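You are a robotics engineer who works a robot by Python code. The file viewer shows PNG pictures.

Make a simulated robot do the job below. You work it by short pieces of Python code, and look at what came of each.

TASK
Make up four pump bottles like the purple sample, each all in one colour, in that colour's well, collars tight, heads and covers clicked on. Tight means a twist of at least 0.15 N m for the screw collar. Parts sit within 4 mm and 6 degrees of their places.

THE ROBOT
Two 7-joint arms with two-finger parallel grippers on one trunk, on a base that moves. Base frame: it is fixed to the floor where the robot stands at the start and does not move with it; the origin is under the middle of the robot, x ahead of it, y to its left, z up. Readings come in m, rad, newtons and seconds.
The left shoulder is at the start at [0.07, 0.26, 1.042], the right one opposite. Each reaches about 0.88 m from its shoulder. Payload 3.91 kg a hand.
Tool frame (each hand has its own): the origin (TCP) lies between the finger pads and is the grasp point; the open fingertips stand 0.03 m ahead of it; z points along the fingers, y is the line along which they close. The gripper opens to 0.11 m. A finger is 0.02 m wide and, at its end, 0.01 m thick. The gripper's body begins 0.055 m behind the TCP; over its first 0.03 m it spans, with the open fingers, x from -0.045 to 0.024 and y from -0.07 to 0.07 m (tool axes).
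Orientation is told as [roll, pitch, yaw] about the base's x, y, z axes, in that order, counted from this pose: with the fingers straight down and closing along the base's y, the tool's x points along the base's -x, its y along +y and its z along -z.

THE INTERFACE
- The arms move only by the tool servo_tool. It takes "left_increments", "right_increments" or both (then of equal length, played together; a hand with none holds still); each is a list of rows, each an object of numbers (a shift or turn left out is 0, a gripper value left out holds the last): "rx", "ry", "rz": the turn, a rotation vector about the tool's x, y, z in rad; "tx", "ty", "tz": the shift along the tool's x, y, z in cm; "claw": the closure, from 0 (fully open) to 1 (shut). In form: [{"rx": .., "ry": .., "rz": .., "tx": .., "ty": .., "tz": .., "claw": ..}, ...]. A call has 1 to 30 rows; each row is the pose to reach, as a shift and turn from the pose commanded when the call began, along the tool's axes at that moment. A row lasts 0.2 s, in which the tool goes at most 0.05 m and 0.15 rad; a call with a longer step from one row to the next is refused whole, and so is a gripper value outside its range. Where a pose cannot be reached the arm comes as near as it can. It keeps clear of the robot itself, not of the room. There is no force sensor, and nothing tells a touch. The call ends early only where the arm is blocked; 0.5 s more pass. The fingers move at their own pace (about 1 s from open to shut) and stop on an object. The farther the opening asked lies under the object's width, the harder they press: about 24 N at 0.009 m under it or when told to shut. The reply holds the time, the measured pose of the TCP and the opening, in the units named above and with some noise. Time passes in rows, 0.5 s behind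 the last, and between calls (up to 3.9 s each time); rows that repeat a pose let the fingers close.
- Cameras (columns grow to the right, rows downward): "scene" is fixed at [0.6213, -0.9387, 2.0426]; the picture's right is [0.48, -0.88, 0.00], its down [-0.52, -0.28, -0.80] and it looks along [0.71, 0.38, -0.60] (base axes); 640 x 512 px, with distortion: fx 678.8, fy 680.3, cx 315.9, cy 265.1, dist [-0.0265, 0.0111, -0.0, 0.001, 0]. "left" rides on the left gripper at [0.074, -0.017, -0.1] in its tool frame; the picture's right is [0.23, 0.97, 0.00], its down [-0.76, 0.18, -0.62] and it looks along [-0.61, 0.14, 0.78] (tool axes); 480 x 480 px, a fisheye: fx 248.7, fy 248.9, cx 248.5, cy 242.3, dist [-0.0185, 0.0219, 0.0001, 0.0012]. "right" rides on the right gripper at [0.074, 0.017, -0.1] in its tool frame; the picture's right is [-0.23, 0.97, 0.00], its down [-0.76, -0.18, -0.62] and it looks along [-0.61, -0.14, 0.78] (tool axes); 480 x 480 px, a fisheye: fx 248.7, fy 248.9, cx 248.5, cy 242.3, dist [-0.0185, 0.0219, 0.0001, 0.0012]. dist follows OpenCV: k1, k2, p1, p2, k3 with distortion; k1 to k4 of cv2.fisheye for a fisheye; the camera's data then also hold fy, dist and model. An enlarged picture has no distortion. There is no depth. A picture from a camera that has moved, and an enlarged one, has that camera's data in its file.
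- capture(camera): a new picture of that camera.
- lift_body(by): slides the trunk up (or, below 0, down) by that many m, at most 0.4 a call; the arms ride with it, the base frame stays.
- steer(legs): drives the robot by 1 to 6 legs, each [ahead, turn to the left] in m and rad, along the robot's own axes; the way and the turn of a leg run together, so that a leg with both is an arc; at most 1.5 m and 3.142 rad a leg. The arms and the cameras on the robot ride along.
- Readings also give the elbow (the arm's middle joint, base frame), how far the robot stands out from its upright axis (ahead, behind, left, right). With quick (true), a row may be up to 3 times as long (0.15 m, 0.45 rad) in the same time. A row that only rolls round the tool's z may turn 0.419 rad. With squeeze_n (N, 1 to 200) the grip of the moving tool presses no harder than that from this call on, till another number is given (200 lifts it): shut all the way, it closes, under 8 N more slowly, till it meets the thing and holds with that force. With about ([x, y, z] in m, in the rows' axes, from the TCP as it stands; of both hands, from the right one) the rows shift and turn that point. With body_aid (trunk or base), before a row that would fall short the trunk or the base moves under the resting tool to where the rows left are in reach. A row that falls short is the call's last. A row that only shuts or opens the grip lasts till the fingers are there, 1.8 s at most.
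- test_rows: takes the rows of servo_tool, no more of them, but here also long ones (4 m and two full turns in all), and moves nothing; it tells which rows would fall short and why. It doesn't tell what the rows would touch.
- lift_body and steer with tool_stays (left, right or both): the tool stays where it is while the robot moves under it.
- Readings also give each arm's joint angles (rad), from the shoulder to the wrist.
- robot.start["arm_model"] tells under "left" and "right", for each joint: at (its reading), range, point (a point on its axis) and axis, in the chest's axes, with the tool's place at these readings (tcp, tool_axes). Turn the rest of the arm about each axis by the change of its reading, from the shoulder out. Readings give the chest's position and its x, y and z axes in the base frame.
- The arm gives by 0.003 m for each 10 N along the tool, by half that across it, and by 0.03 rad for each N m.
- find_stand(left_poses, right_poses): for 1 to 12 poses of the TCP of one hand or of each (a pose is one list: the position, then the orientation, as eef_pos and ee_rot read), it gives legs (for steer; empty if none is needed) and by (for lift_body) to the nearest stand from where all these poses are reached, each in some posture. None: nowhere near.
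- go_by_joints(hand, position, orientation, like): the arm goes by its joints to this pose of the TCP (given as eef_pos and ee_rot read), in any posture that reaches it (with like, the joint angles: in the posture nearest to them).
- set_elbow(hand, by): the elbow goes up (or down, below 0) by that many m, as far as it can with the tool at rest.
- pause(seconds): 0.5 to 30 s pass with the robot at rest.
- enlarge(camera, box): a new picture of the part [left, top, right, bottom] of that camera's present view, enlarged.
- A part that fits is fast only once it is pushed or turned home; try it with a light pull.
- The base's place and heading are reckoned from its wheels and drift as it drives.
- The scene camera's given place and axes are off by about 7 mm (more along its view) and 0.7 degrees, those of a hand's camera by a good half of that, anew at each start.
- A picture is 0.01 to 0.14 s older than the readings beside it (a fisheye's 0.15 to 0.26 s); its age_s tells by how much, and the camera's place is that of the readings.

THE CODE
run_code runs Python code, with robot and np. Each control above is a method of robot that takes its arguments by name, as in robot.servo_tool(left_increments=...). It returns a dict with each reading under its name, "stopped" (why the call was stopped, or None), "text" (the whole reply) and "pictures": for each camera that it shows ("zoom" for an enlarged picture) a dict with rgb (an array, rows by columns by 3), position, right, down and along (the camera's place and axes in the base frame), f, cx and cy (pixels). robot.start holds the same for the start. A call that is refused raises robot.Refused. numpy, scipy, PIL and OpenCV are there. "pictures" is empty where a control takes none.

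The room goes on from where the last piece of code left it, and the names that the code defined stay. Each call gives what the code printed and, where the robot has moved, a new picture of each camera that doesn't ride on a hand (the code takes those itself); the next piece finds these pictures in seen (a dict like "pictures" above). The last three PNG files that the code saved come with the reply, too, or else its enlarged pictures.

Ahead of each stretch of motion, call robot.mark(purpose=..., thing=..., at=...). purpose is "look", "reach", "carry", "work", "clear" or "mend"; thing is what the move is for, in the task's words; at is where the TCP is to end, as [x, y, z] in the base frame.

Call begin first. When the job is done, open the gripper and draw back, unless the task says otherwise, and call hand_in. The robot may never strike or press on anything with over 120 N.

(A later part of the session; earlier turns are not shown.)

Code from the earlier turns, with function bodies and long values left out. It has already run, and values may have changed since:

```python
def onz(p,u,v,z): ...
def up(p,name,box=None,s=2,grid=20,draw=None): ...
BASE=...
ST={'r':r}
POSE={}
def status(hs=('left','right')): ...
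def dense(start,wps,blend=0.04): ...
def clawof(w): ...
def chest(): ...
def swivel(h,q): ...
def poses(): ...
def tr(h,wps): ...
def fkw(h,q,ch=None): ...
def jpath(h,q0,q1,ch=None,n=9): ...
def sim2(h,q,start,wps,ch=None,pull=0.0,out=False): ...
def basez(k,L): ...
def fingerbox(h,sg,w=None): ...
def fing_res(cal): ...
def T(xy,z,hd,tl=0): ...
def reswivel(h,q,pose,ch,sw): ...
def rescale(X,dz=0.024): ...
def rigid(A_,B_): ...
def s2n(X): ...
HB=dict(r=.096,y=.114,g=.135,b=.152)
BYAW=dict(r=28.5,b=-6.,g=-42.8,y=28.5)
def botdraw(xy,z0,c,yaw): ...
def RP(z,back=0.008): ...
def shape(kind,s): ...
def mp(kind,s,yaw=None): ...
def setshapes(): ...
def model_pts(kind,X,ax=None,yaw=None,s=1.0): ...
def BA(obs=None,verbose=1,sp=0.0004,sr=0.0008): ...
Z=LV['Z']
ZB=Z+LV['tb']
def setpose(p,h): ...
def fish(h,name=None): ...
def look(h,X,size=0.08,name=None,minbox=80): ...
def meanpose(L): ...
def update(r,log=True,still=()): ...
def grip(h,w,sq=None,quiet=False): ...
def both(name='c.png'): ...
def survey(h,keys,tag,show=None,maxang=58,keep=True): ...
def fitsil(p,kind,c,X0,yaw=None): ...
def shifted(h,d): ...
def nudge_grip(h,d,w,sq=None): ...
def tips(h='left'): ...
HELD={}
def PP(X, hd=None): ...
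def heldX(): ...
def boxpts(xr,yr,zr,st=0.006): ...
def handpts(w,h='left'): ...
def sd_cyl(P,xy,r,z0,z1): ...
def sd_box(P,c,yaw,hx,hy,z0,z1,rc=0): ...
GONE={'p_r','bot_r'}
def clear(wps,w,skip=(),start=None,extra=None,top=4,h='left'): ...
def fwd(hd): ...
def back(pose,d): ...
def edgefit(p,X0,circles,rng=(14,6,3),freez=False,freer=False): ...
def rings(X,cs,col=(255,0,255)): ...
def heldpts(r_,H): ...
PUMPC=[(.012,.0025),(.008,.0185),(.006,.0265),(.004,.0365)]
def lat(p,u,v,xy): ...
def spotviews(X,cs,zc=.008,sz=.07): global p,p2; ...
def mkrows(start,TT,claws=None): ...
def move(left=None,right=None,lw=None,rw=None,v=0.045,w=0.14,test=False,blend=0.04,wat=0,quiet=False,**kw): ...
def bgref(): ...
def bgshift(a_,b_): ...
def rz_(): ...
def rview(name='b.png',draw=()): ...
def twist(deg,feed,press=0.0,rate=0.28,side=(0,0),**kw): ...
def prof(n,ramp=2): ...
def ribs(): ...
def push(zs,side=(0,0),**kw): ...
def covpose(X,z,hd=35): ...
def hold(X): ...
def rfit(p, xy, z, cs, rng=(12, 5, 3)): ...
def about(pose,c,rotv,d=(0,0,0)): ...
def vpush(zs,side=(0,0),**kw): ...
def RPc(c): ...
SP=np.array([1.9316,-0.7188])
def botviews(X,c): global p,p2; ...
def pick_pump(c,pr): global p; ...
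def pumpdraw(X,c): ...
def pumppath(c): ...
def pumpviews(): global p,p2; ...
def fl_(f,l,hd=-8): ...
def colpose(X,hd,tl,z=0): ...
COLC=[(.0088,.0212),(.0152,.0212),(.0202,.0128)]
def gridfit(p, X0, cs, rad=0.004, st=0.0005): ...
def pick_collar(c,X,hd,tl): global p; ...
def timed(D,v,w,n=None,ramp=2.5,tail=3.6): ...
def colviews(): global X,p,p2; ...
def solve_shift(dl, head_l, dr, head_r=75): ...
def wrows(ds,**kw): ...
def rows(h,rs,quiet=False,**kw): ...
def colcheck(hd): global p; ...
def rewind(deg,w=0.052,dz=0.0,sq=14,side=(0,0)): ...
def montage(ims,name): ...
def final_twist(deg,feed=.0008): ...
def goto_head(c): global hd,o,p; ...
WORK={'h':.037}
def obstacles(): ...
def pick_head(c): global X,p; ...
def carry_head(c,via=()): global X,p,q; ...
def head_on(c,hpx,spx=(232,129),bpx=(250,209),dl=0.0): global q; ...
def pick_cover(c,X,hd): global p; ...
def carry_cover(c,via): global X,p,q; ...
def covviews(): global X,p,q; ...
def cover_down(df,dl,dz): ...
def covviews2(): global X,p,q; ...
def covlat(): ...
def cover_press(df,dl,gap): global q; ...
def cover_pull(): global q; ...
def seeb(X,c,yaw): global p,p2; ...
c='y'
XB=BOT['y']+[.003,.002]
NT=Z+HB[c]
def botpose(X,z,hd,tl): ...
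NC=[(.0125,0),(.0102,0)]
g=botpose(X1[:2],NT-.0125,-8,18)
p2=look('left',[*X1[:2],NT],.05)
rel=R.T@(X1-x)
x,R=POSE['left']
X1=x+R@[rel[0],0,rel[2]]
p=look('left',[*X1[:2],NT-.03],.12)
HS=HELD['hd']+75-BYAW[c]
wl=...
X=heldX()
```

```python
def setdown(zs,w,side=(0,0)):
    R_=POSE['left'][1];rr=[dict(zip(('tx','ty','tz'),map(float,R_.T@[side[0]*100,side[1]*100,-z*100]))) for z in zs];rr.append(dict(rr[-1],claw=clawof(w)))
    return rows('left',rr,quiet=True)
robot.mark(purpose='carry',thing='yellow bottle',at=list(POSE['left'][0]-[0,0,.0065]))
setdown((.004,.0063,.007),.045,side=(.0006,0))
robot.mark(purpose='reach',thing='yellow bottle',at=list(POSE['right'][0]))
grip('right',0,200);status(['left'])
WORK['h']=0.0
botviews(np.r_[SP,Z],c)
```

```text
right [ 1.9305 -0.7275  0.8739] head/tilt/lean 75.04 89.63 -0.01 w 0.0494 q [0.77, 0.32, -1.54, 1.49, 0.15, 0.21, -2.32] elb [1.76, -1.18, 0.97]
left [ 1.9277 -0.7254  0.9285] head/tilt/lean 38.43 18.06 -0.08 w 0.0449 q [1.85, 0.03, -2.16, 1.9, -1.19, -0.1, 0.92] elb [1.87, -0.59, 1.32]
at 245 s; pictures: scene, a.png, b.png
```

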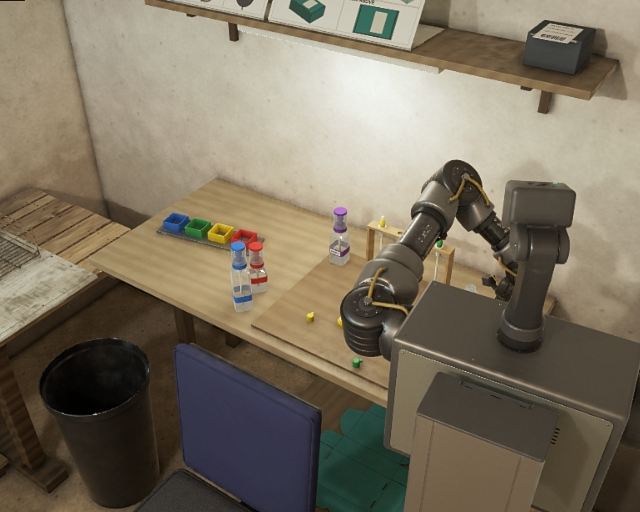

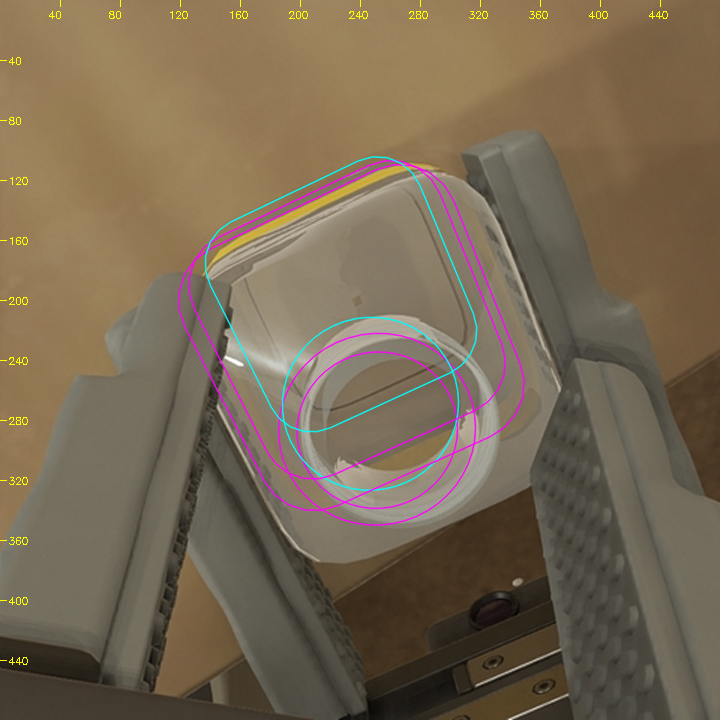

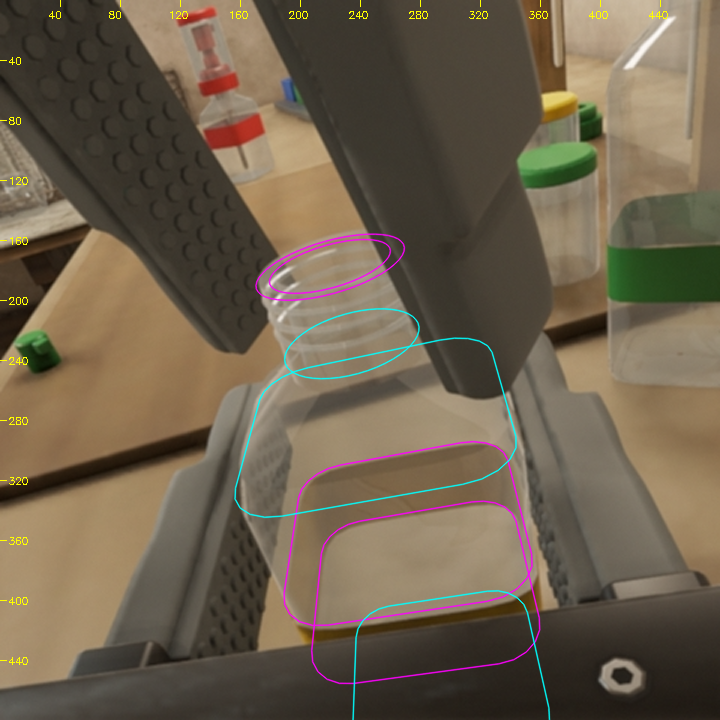

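```python
SP0=SP.copy();Xn=onz(p,266,286,NT);print(Xn,lat(p2,175,194,SP),lat(p2,276,172,SP))
SP=np.array([1.9330,-0.7208]);CX=SP.copy()
k='p_y';pr=BASE[k]
wl=[back(POSE['left'],.05),T([1.98,-.56],1.02,20,19),T(pr-[.04,.03,0],pr[2]+.07,8,20),T(pr,pr[2]+.048,5,20)]
print(clear(wl,.04,(k,),top=6));move(left=wl+[T(pr,pr[2]+.0085,5,20)],test=True)
```

```text
[ 1.9339 -0.7204  0.9142] (-11.6, 0.9134) (13.8, 0.9119)
[('work', -1), ('other', 12), ('bar', 45), ('post1', 45), ('p_y_tube', 48), ('p_g', 73)]
left 17 rows; sim [ 1.8089  0.5452 -2.4609  0.7172 -0.7843  0.5526 -1.0273] 0.00015171111388002828
every row is in reach
at 245 s; pictures: scene
```

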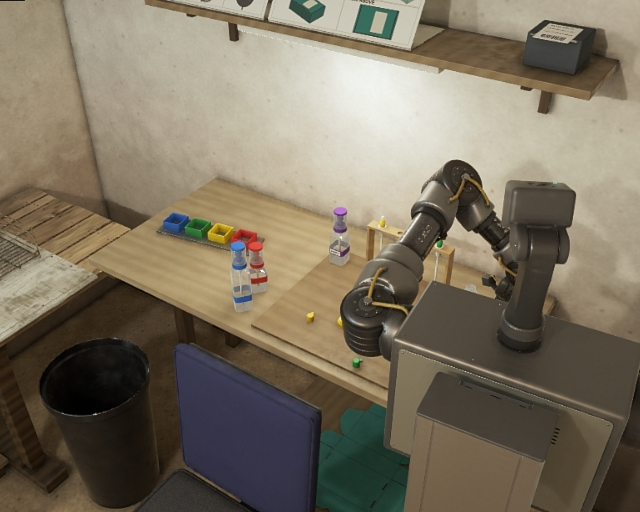

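```python
robot.mark(purpose='reach',thing='yellow pump',at=list(wl[-1][0]))
move(left=wl,lw=.04,wat=.4)
o=survey('left',[k,'col_g','cov_y'],'x','c.png',62,keep=False)
p=look('left',pr+[0,0,.015],0.06);up(p,'a.png',s=1.5,grid=40,draw=pumpdraw(o[k],c))
p2=look('left',BASE['col_g']+[0,0,.01],0.14);up(p2,'b.png',s=1.5,grid=40,draw=rings(BASE['col_g'],COLC))
```

```text
left n 16 err mm [-2.4  1.5 -1.4] deg [0.09 0.1  0.35]
left [ 2.1624 -0.3178  1.044 ] head/tilt/lean 5.35 19.91 -0.1 w 0.0398 q [1.82, 0.54, -2.27, 0.61, -1.01, 0.5, -1.23] elb [1.83, -0.4, 1.3]
p_y [ 2.1762 -0.3156] d [1.2 2.9] grow 1.0 med 0.22 rad 51 
col_g [ 2.1955 -0.3073] d [5.8 3.1] grow -16.7 med 8.97 rad 82 POOR
cov_y none
at 249 s; pictures: scene, c.png, a.png, b.png
```

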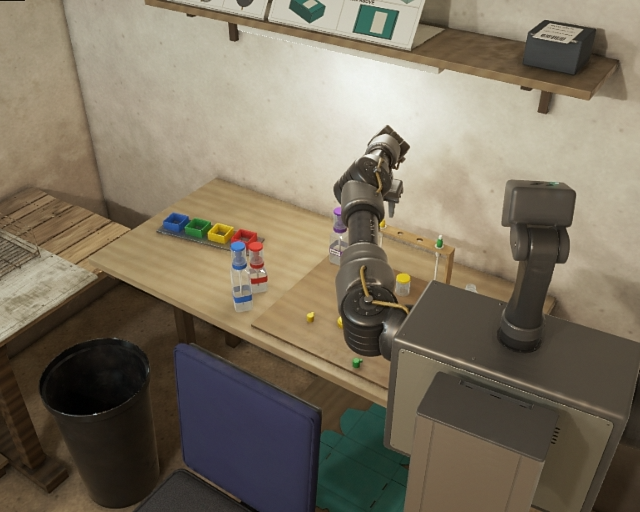

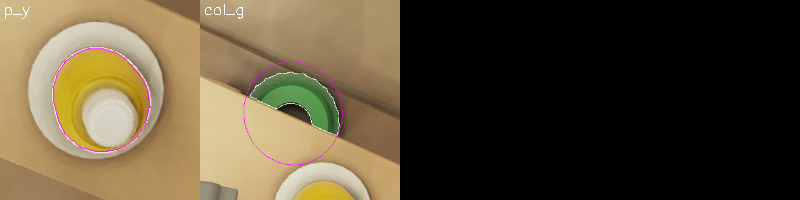

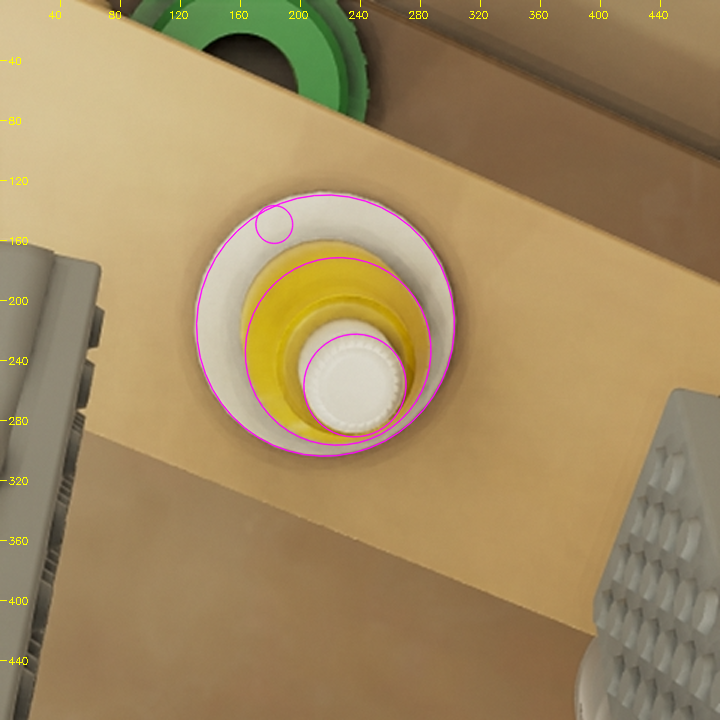

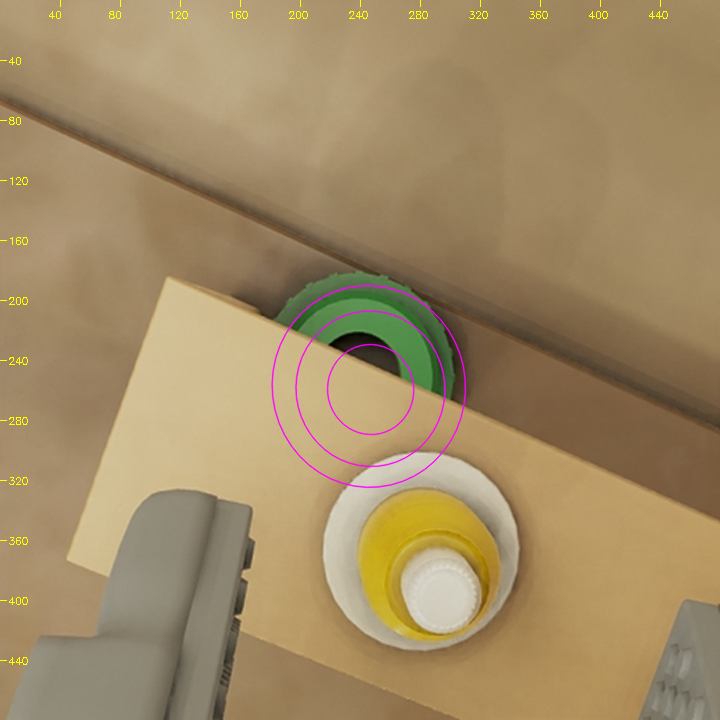

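```python
CG=gridfit(p2,BASE['col_g']+[.003,.003,0],[(r_,z_,10,80) for r_,z_ in [c_[:2] for c_ in COLC]],.003);print('col_g',CG,'pump',o[k],'post corner',onz(p2,173,209,ZB),'bar corners',onz(p2,112,184,.9692),onz(p2,44.5,372,.9692),onz(p2,479,345,.9692),'board edge',onz(p2,0,68,ZB),onz(p2,479,283,ZB))
PG_top=p2;up(p2,'c.png',s=1.5,grid=40,draw=rings(CG,COLC))
pick_pump(c,o[k])
wl=pumppath(c);L=HB[c]-.0088
print(clear(wl[:-1],.016,('p_y',),top=6,extra=np.array([[0,0,-z] for z in np.linspace(0,L,12)])@HELD['R']+HELD['off']));move(left=wl,test=True)
```

```text
col_g [ 2.1911 -0.3073  0.8084] pump [ 2.1762 -0.3156  0.9692] post corner [ 2.1969 -0.2845  0.8084] bar corners [ 2.198  -0.2778  0.9692] [ 2.1628 -0.2742  0.9692] [ 2.1912 -0.3502  0.9692] board edge [ 2.22   -0.2239  0.8084] [ 2.2051 -0.3873  0.8084]
left n 6 err mm [-1.5  0.3 -0.3] deg [-0.44 -0.27 -0.04]
p_y [ 2.1741 -0.3156] d [-0.9  2.8] grow 0.6 med 0.25 rad 51 
rel [-0.0036 -0.0001  0.0375]
left [ 2.1644 -0.3164  1.0069] head/tilt/lean 4.9 20.21 0.52 w 0.0148 q [1.74, 0.54, -2.26, 0.58, -0.95, 0.5, -1.22] elb [1.84, -0.4, 1.27]
held at [-0.004  -0.      0.0386]
[('bar', -4), ('post1', 14), ('work', 32), ('col_g', 32), ('board', 54), ('table', 64)]
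left 18 rows; sim [ 1.9562  0.3344 -1.751   2.1396 -1.3637 -0.0724  0.0932] 0.00018951240912977636
every row is in reach
at 252 s; pictures: scene, c.png, a.png, b.png
```

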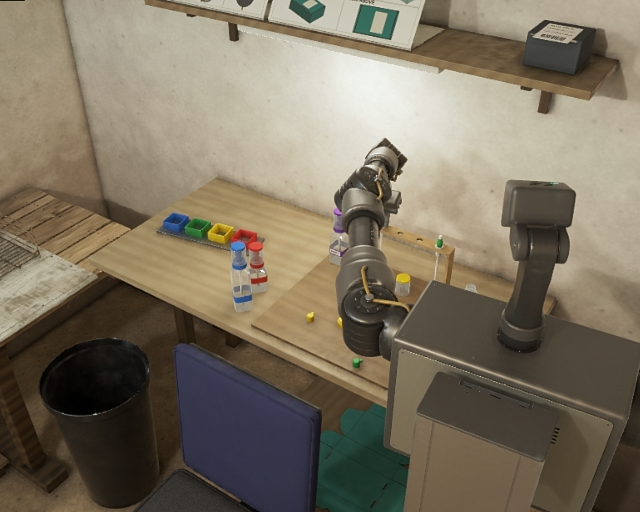

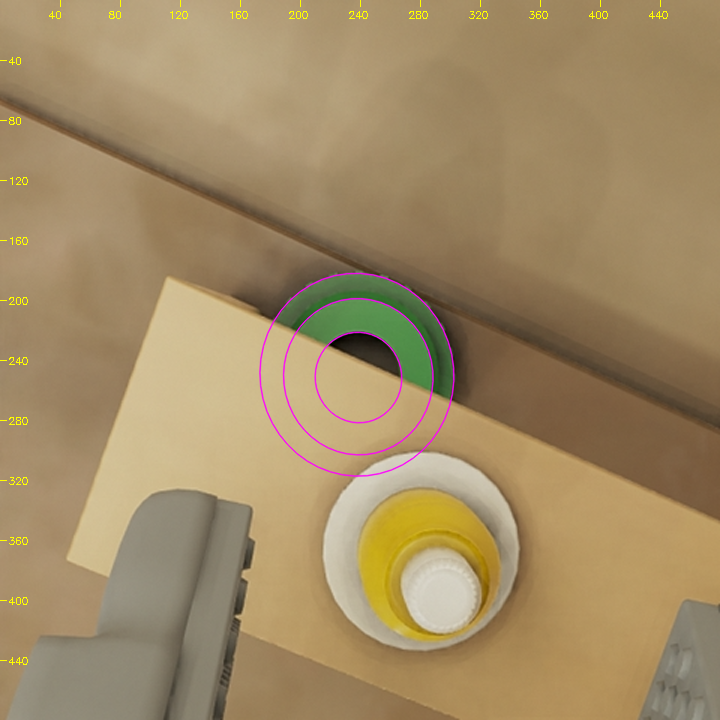

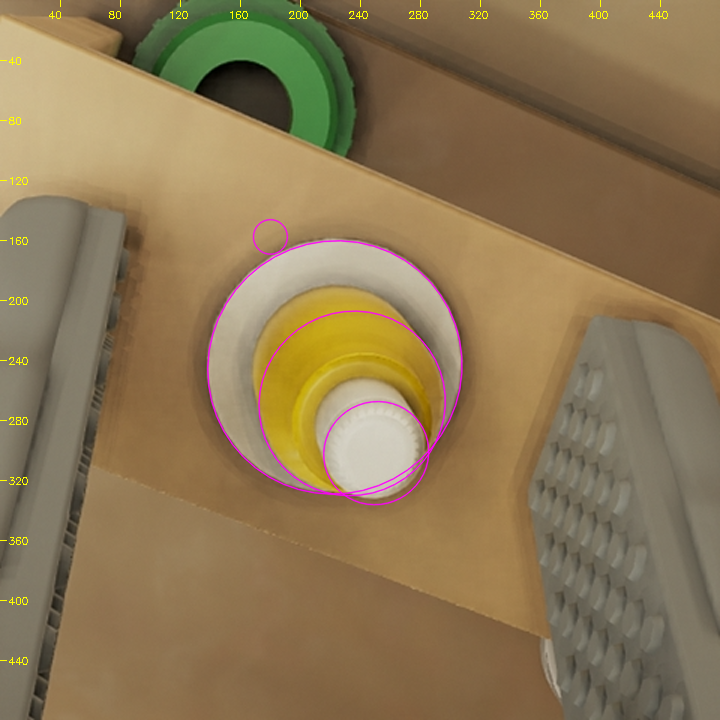

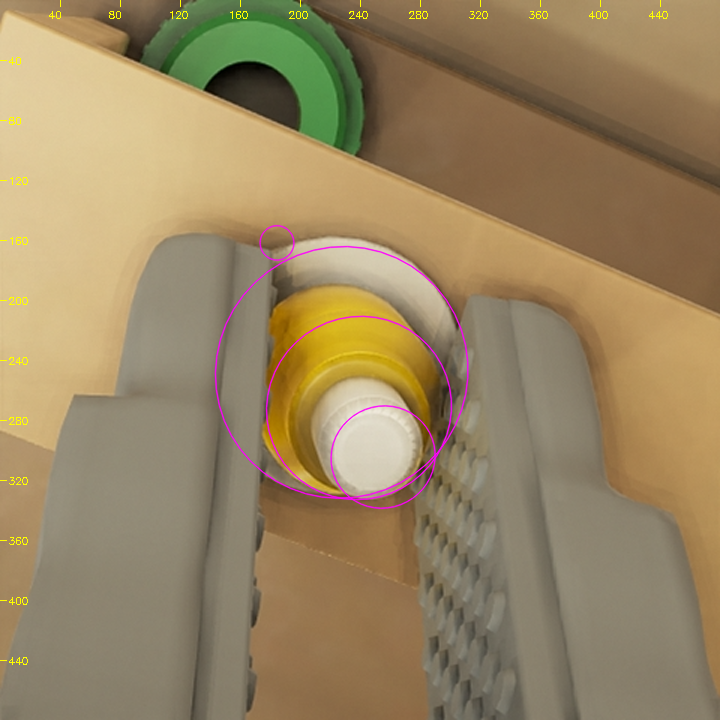

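```python
robot.mark(purpose='carry',thing='yellow pump',at=list(wl[-1][0]))
move(left=wl,blend=.02,v=.04);pumpviews()
```

```text
left n 20 err mm [ 1.1 -0.4 -3.2] deg [0.33 0.39 0.16]
left [ 1.9245 -0.7199  1.0634] head/tilt/lean -7.84 19.77 -0.27 w 0.0147 q [2.06, 0.3, -1.92, 2.14, -1.2, -0.05, 0.1] elb [1.84, -0.49, 1.4]
[ 1.9338 -0.721   1.0257]
at 256 s; pictures: scene, a.png, b.png
```

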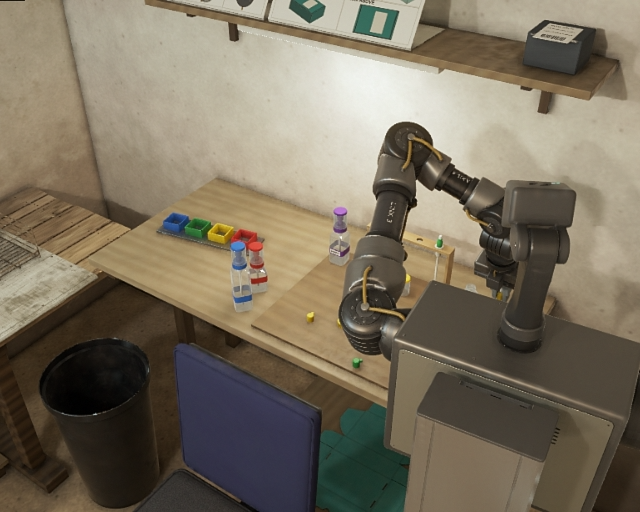

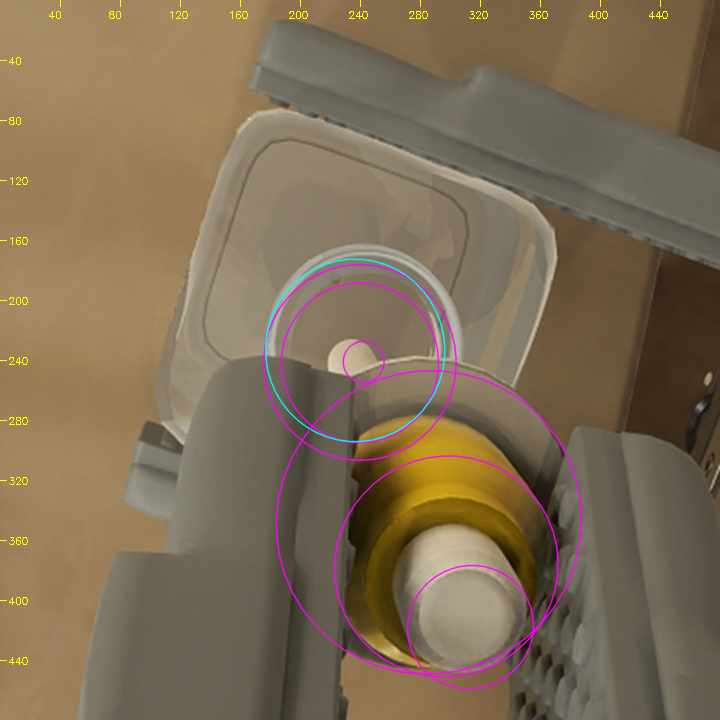

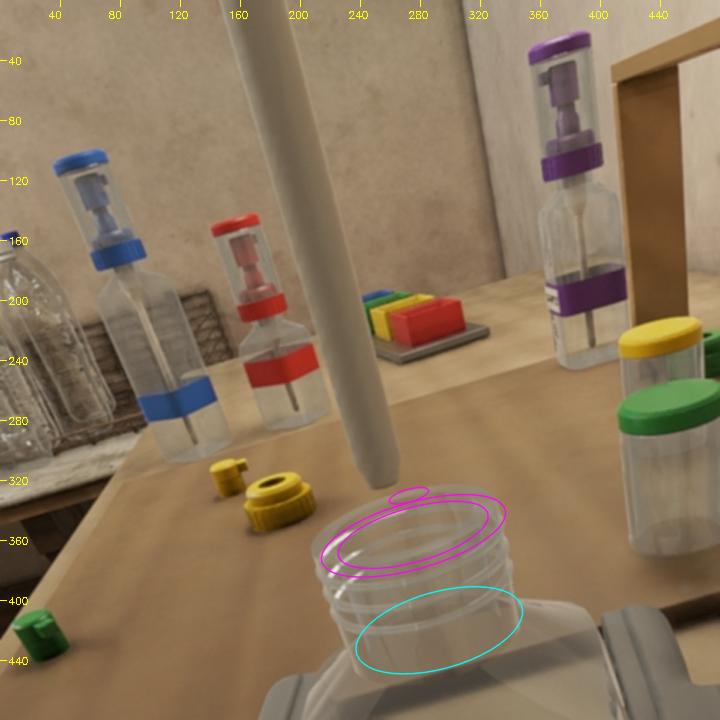

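```python
print(lat(p2,254,320,SP),lat(p2,208,366,SP),lat(p2,335,338,SP))
d=fl_(1.0,-1.2);X=heldX();g=shifted('left',d-[0,0,X[2]-NT-.012]);robot.mark(purpose='carry',thing='yellow pump',at=list(g[0]))
move(left=[shifted('left',d-[0,0,.012]),g],v=.025,blend=.005);pumpviews()
```

```text
(-2.0, 0.9216) (-13.1, 0.9162) (12.3, 0.9146)
left n 8 err mm [ 0.  -0.2  2.5] deg [-0.03 -0.04  0.05]
left [ 1.9254 -0.7213  0.9664] head/tilt/lean -7.79 19.82 -0.25 w 0.0147 q [1.85, 0.26, -2.02, 2.09, -1.14, -0.29, 0.08] elb [1.86, -0.5, 1.32]
[ 1.9347 -0.7225  0.9288]
at 258 s; pictures: scene, a.png, b.png
```

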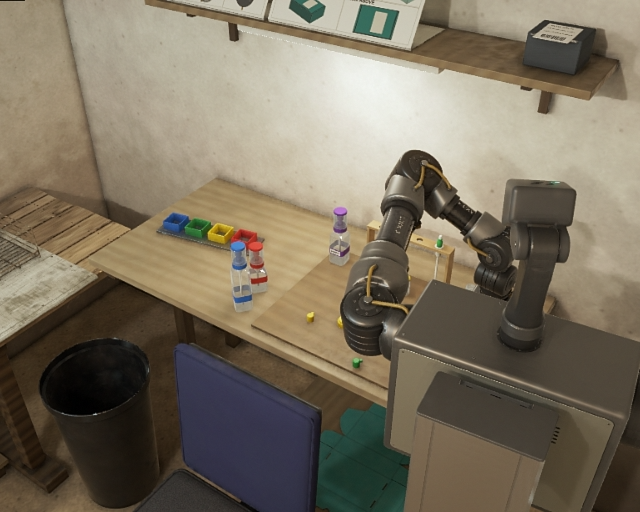

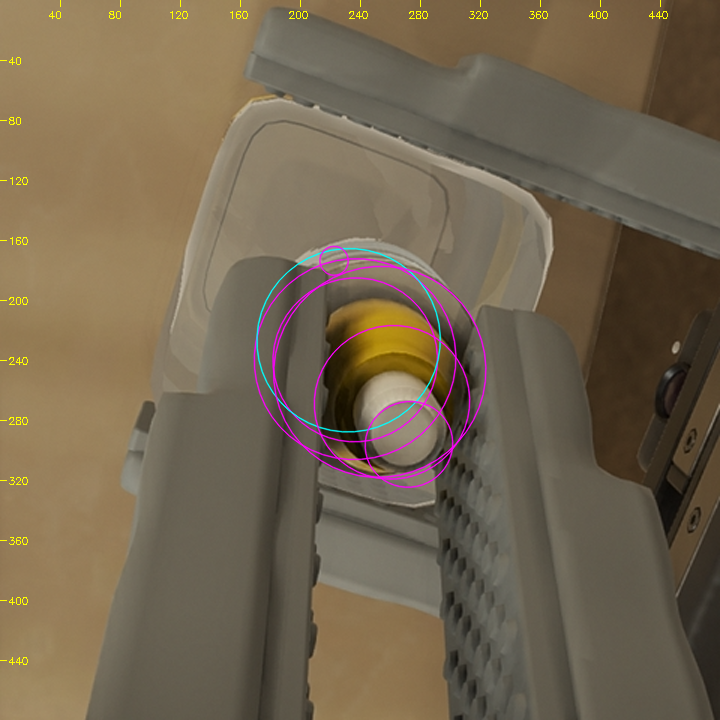

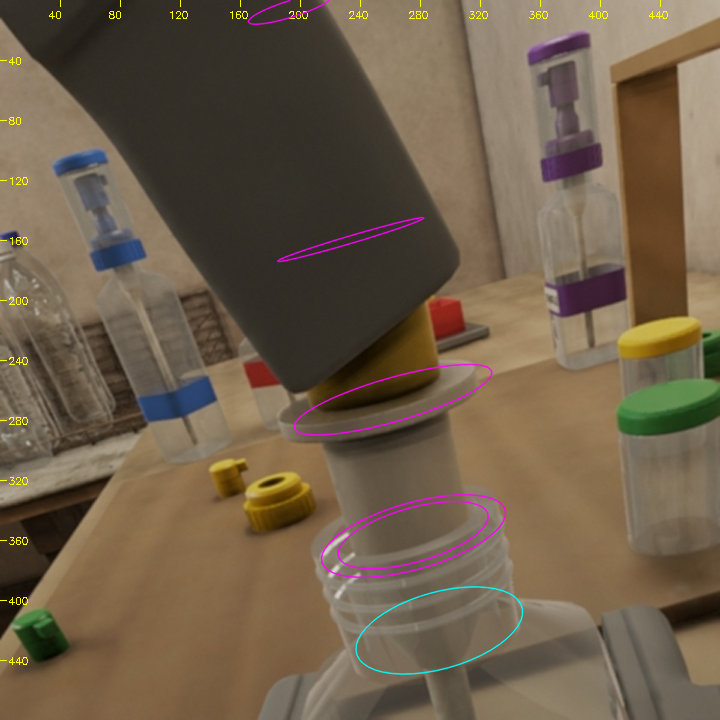

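```python
a_=[lat(p2,*u,SP) for u in[(186,289),(320,253),(208,366),(335,338)]];print(a_)
gap=(a_[0][1]+a_[1][1]-a_[2][1]-a_[3][1])/2;df=((a_[2][0]+a_[3][0])-(a_[0][0]+a_[1][0]))/2;print(gap,df)
robot.mark(purpose='carry',thing='yellow pump',at=list(POSE['left'][0]-[0,0,gap]))
setdown((.004,gap-.004,gap-.001,gap-.0003),.04,side=fl_(df,0)[:2]);status(['left'])
WORK['h']=.037
spotviews(np.r_[SP,NT],PUMPC,.012,.07)
k='col_y';X=BASE[k];HDc=35
wl=[back(POSE['left'],.05),T([1.92,-.55],.97,15,10),colpose(X,HDc,0,.07),colpose(X,HDc,0,.04)]
print(clear(wl,.062,(k,'work'),top=6),clear([colpose(X,HDc,0)],.062,(k,'board'),start=wl[-1]));move(left=wl+[colpose(X,HDc,0)],test=True)
```

```text
[(-12.1, 0.9303), (12.6, 0.9299), (-13.1, 0.9163), (12.3, 0.9147)]
0.014599999999999946 -0.6499999999999995
left [ 1.925  -0.7208  0.9497] head/tilt/lean -7.99 19.96 -0.35 w 0.0397 q [1.81, 0.25, -2.04, 2.08, -1.13, -0.33, 0.07] elb [1.87, -0.5, 1.31]
[('other', 26), ('board', 43), ('h_y', 44), ('table', 53), ('bot_g', 103), ('cov_g', 128)] [('table', 13), ('h_y', 29), ('h_g', 119), ('cov_y', 135)]
left 16 rows; sim [ 1.688   1.017  -2.2716  1.5878 -0.9691  0.052  -0.3941] 8.34934617507763e-05
every row is in reach
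at 259 s; pictures: scene, a.png, b.png
```

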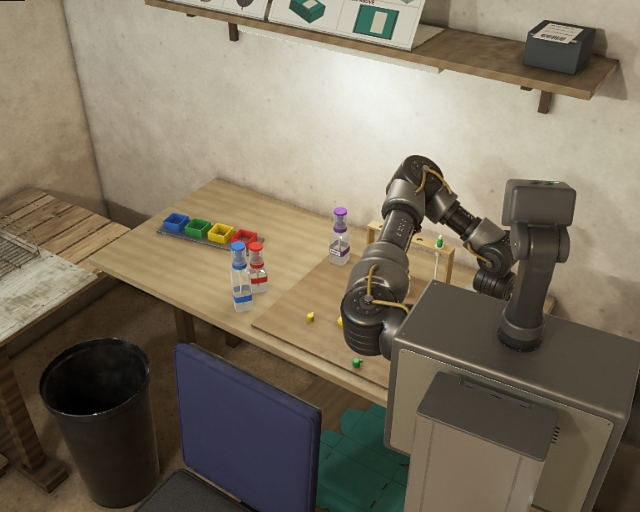

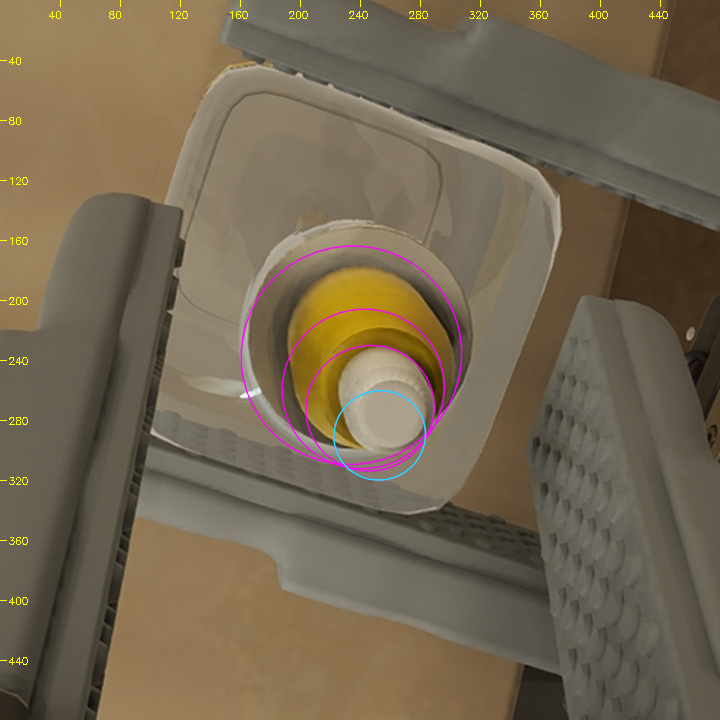

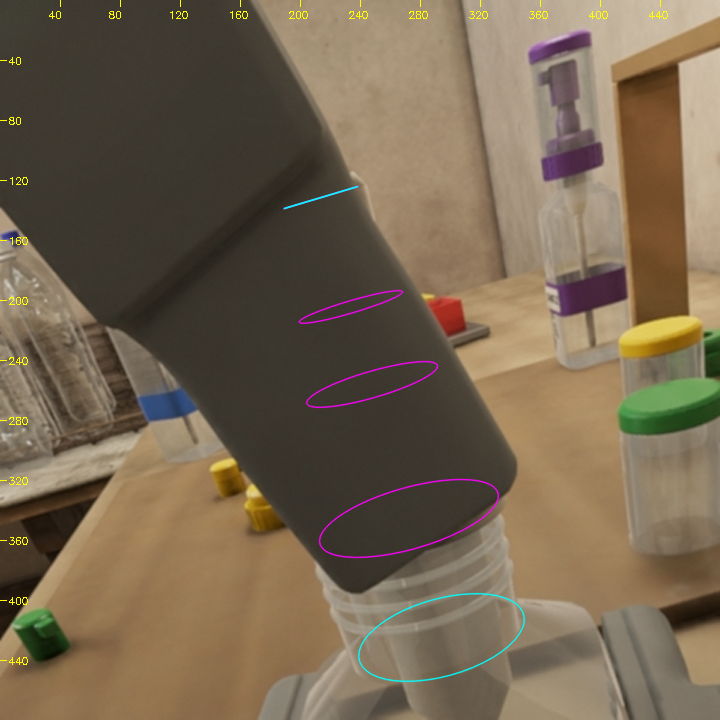

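```python
wl[0]=back(POSE['left'],.062);wl[1]=T([1.92,-.55],.975,15,10)
D_=dense(POSE['left'],wl);H_=handpts(.04);print('stem clearance',min(sd_cyl(H_@R.T+x,SP,.008,NT+.003,NT+.037).min() for x,R in D_[::3]))
robot.mark(purpose='reach',thing='yellow collar',at=list(wl[-1][0]))
move(left=wl,lw=.062,wat=.4)
o=survey('left',[k,'h_y'],'x',None,62,keep=False)
p=look('left',X+[0,0,.015],.06);X1=gridfit(p,o.get(k,X),COLC,.004);print(X1,X1-X);up(p,'a.png',s=1.2,grid=40,draw=rings(X1,COLC))
q=rview(draw=rings([*SP,NT],PUMPC,(0,255,255)))
```

```text
stem clearance 0.010889801873918071
left n 15 err mm [ 0.9 -0.5 -1.1] deg [-0.05  0.05 -0.39]
left [ 1.9099 -0.3326  0.8803] head/tilt/lean 34.61 -0.07 0.01 w 0.0617 q [1.73, 1.05, -2.17, 1.62, -1.1, 0.06, -0.4] elb [1.72, -0.26, 1.25]
col_y [ 1.9091 -0.33  ] d [0.1 2.1] grow 0.2 med 0.28 rad 125 
h_y [ 1.8807 -0.2392] d [0.5 1.3] grow 1.3 med 0.24 rad 61 
[ 1.9089 -0.3299  0.8084] [-0.0001  0.0022  0.    ]
at 263 s; pictures: scene, a.png, b.png
```

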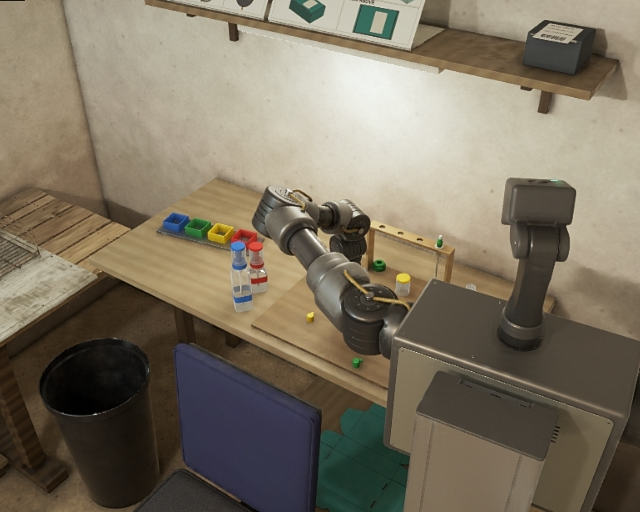

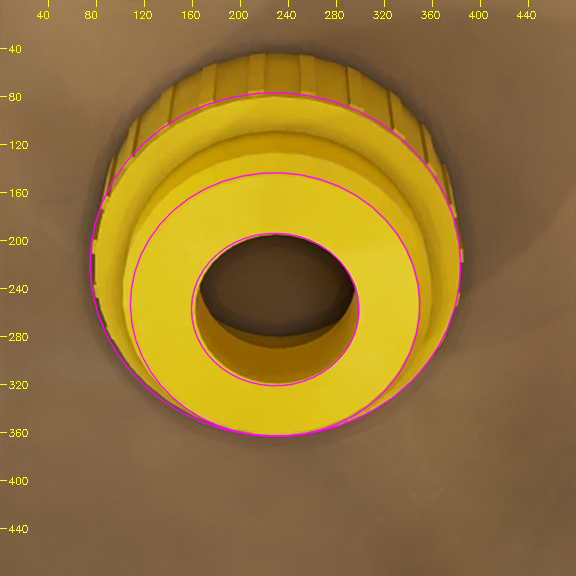

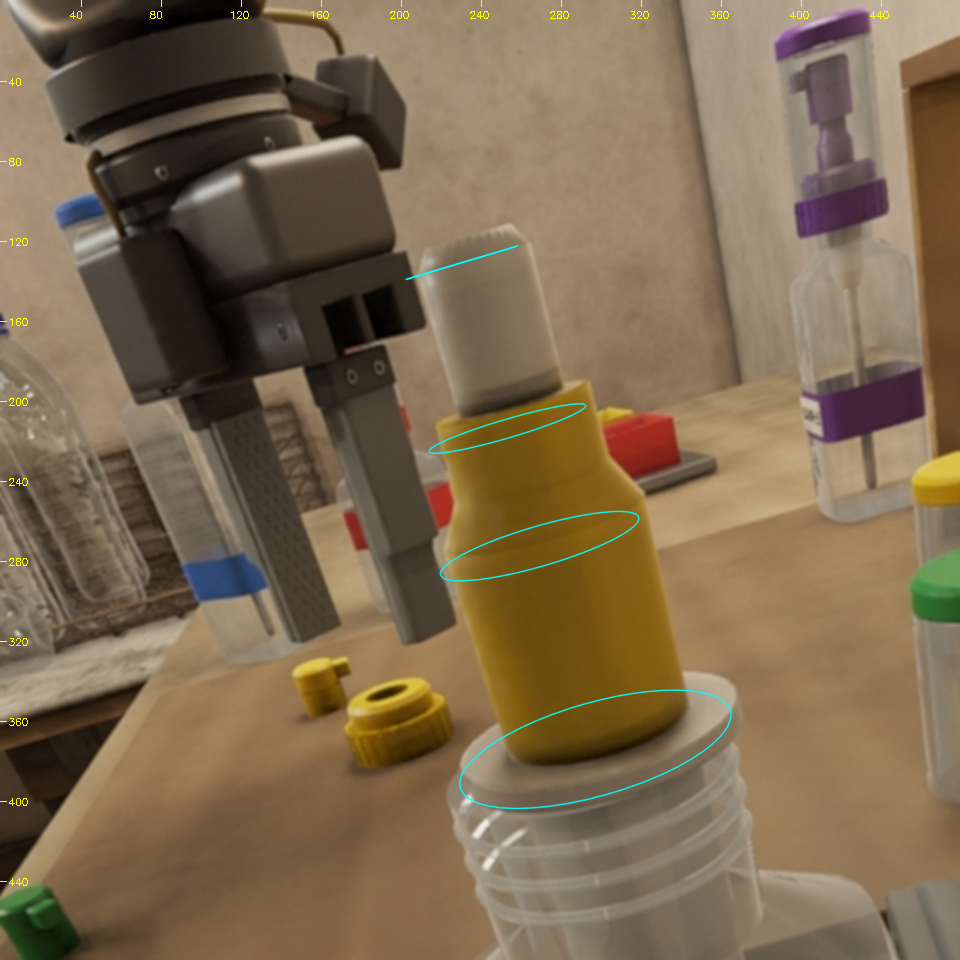

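```python
pick_collar(c,X1,HDc,0)
X=heldX()
wl=[PP(X+[0,0,.06]),PP([1.92,-.53,NT+.06],100),PP([*SP,NT+.066],160),PP([*SP,NT+.044],160)]
print(clear(wl[:-1],.041,('board','table'),extra=heldpts(.0205,.022),top=5));move(left=wl,test=True,blend=.03)
```

```text
left n 6 err mm [-1.5  0.3  0.4] deg [-0.08  0.07  0.24]
rel [0.0018 0.0002 0.0334] [0.0001 0.0012 0.    ]
left [ 1.908  -0.3301  0.8431] head/tilt/lean 35.29 -0.13 0.07 w 0.0392 q [1.61, 1.04, -2.13, 1.57, -1.05, 0.02, -0.43] elb [1.72, -0.26, 1.23]
held at [-0.0006 -0.0002  0.0347]
[('work', 28), ('h_y', 37), ('other', 70), ('bot_g', 105), ('h_g', 121)]
left 21 rows; sim [ 1.7381  0.2916 -1.7415  1.7944 -1.4152  0.1273  2.7221] 0.000185930299009027
every row is in reach
at 265 s; pictures: scene, a.png, b.png
```

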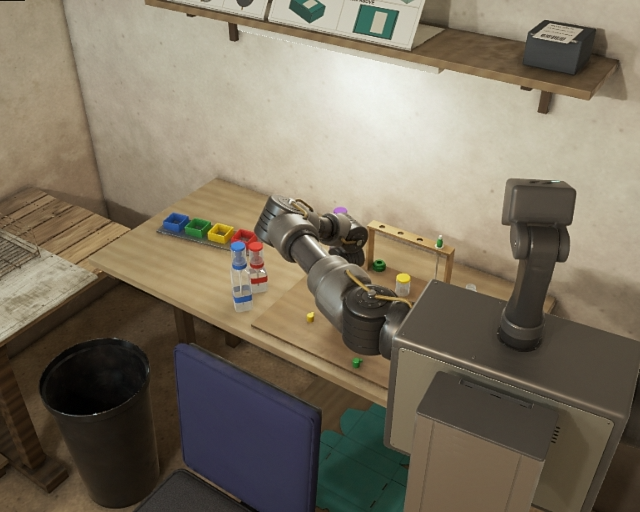

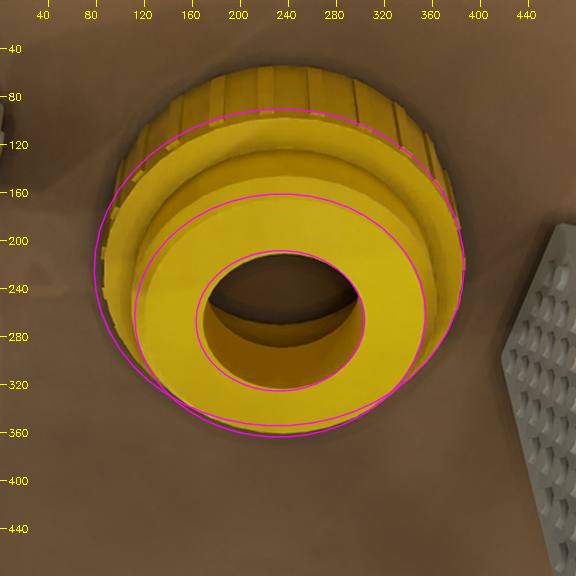

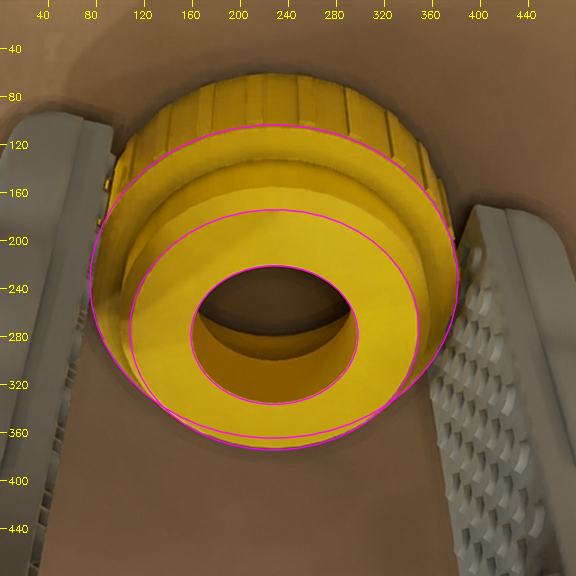

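```python
robot.mark(purpose='carry',thing='yellow collar',at=list(wl[-1][0]))
move(left=wl,blend=.03);colviews()
```

```text
left n 21 err mm [ 0.9 -0.6 -0.5] deg [ 0.11 -0.34 -0.01]
left [ 1.9333 -0.721   0.9923] head/tilt/lean 159.99 -0.41 0.22 w 0.0391 q [1.86, 0.25, -1.94, 1.82, -1.22, 0.19, 2.77] elb [1.86, -0.51, 1.33]
[ 1.9341 -0.7214  0.9577]
at 270 s; pictures: scene, a.png, b.png
```

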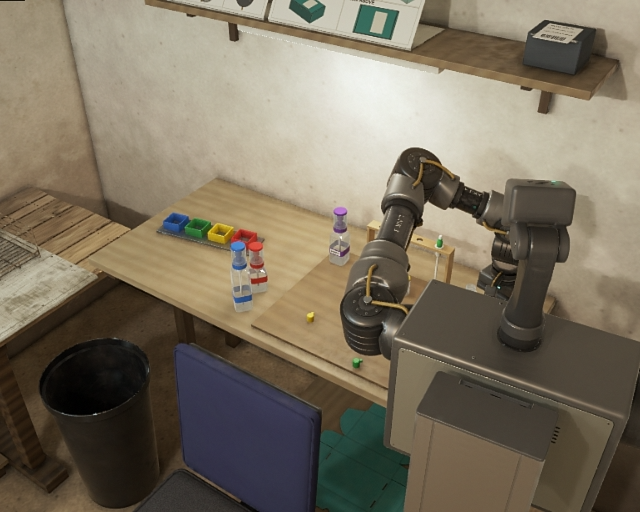

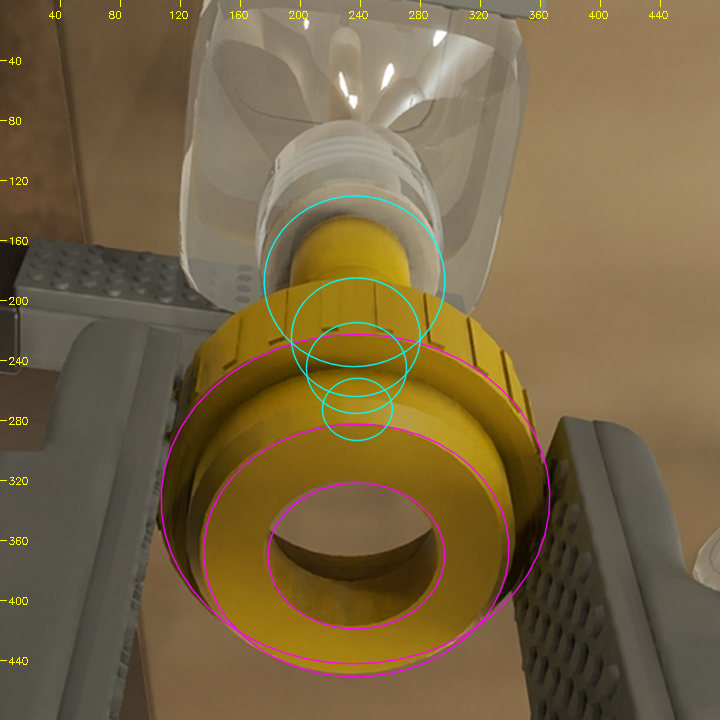

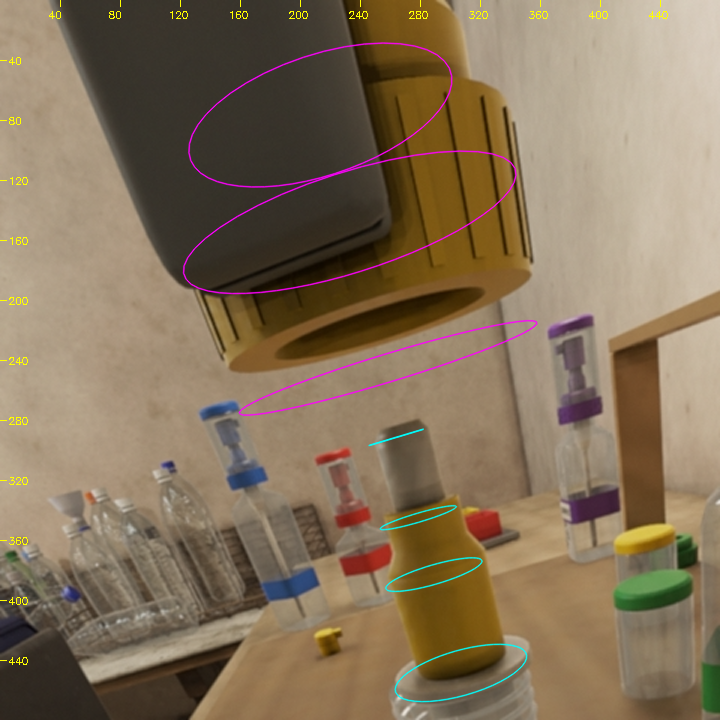

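```python
A_=dict(rim=[(152,243),(355,178)],stem=[(251,288),(285,280)],body=[(258,381),(325,362)],fl=[(262,456),(352,432)],neck=[(260,470),(354,450)])
for nm,pts in A_.items(): print(nm,[lat(p2,*u,SP) for u in pts])
B_=dict(hole=[(179,365),(290,365)],pump=[(193,185),(272,180)],neck=[(170,165),(294,165)])
for nm,pts in B_.items(): print(nm,[lat(p,*u,SP) for u in pts])
print(p['position'],p2['position'],POSE['left'][0],ST['r']['left_eef_pos'],chest())
```

```text
rim [(-18.2, 0.9624), (22.0, 0.9626)]
stem [(-2.4, 0.9518), (5.0, 0.9515)]
body [(-6.9, 0.9349), (9.5, 0.9348)]
fl [(-11.9, 0.918), (12.6, 0.9177)]
neck [(-13.6, 0.9148), (12.2, 0.9129)]
hole [(9.0, 0.9799), (-7.4, 0.9801)]
pump [(8.6, 0.9162), (-7.3, 0.9142)]
neck [(13.5, 0.9092), (-12.1, 0.9098)]
[ 1.8525 -0.713   1.0977] [ 1.9208 -0.8243  0.9508] [ 1.9333 -0.721   0.9923] [1.9325, -0.7216, 0.9919] (1.4329, -0.8341, 1.2331, -0.001)
at 270 s; pictures: none, as the robot has not moved
```

```python
d=fl_(-2.2,0,-7);dz=.041
robot.mark(purpose='carry',thing='yellow collar',at=list(POSE['left'][0]+d-[0,0,dz]))
wrows([d*.7-[0,0,.002],d-[0,0,.008],d-[0,0,.018],d-[0,0,.028],d-[0,0,.035],d-[0,0,.0395],d-[0,0,dz]])
X=heldX();p=look('left',[*SP,NT+.015],0.07);up(p,'a.png',s=1.5,grid=40,draw=rings(X,COLC));q=rview()
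```

```text
left [ 1.9313 -0.7213  0.951 ] head/tilt/lean 159.96 -0.4 0.17 w 0.0391 q [1.78, 0.25, -1.96, 1.8, -1.2, 0.11, 2.75] elb [1.87, -0.51, 1.3]
right [ 1.9303 -0.7275  0.8746] head/tilt/lean 75.0 89.63 -0.04 w 0.0494 q [0.77, 0.32, -1.54, 1.48, 0.16, 0.22, -2.31] elb [1.76, -1.18, 0.97]
at 271 s; pictures: scene, a.png, b.png
```

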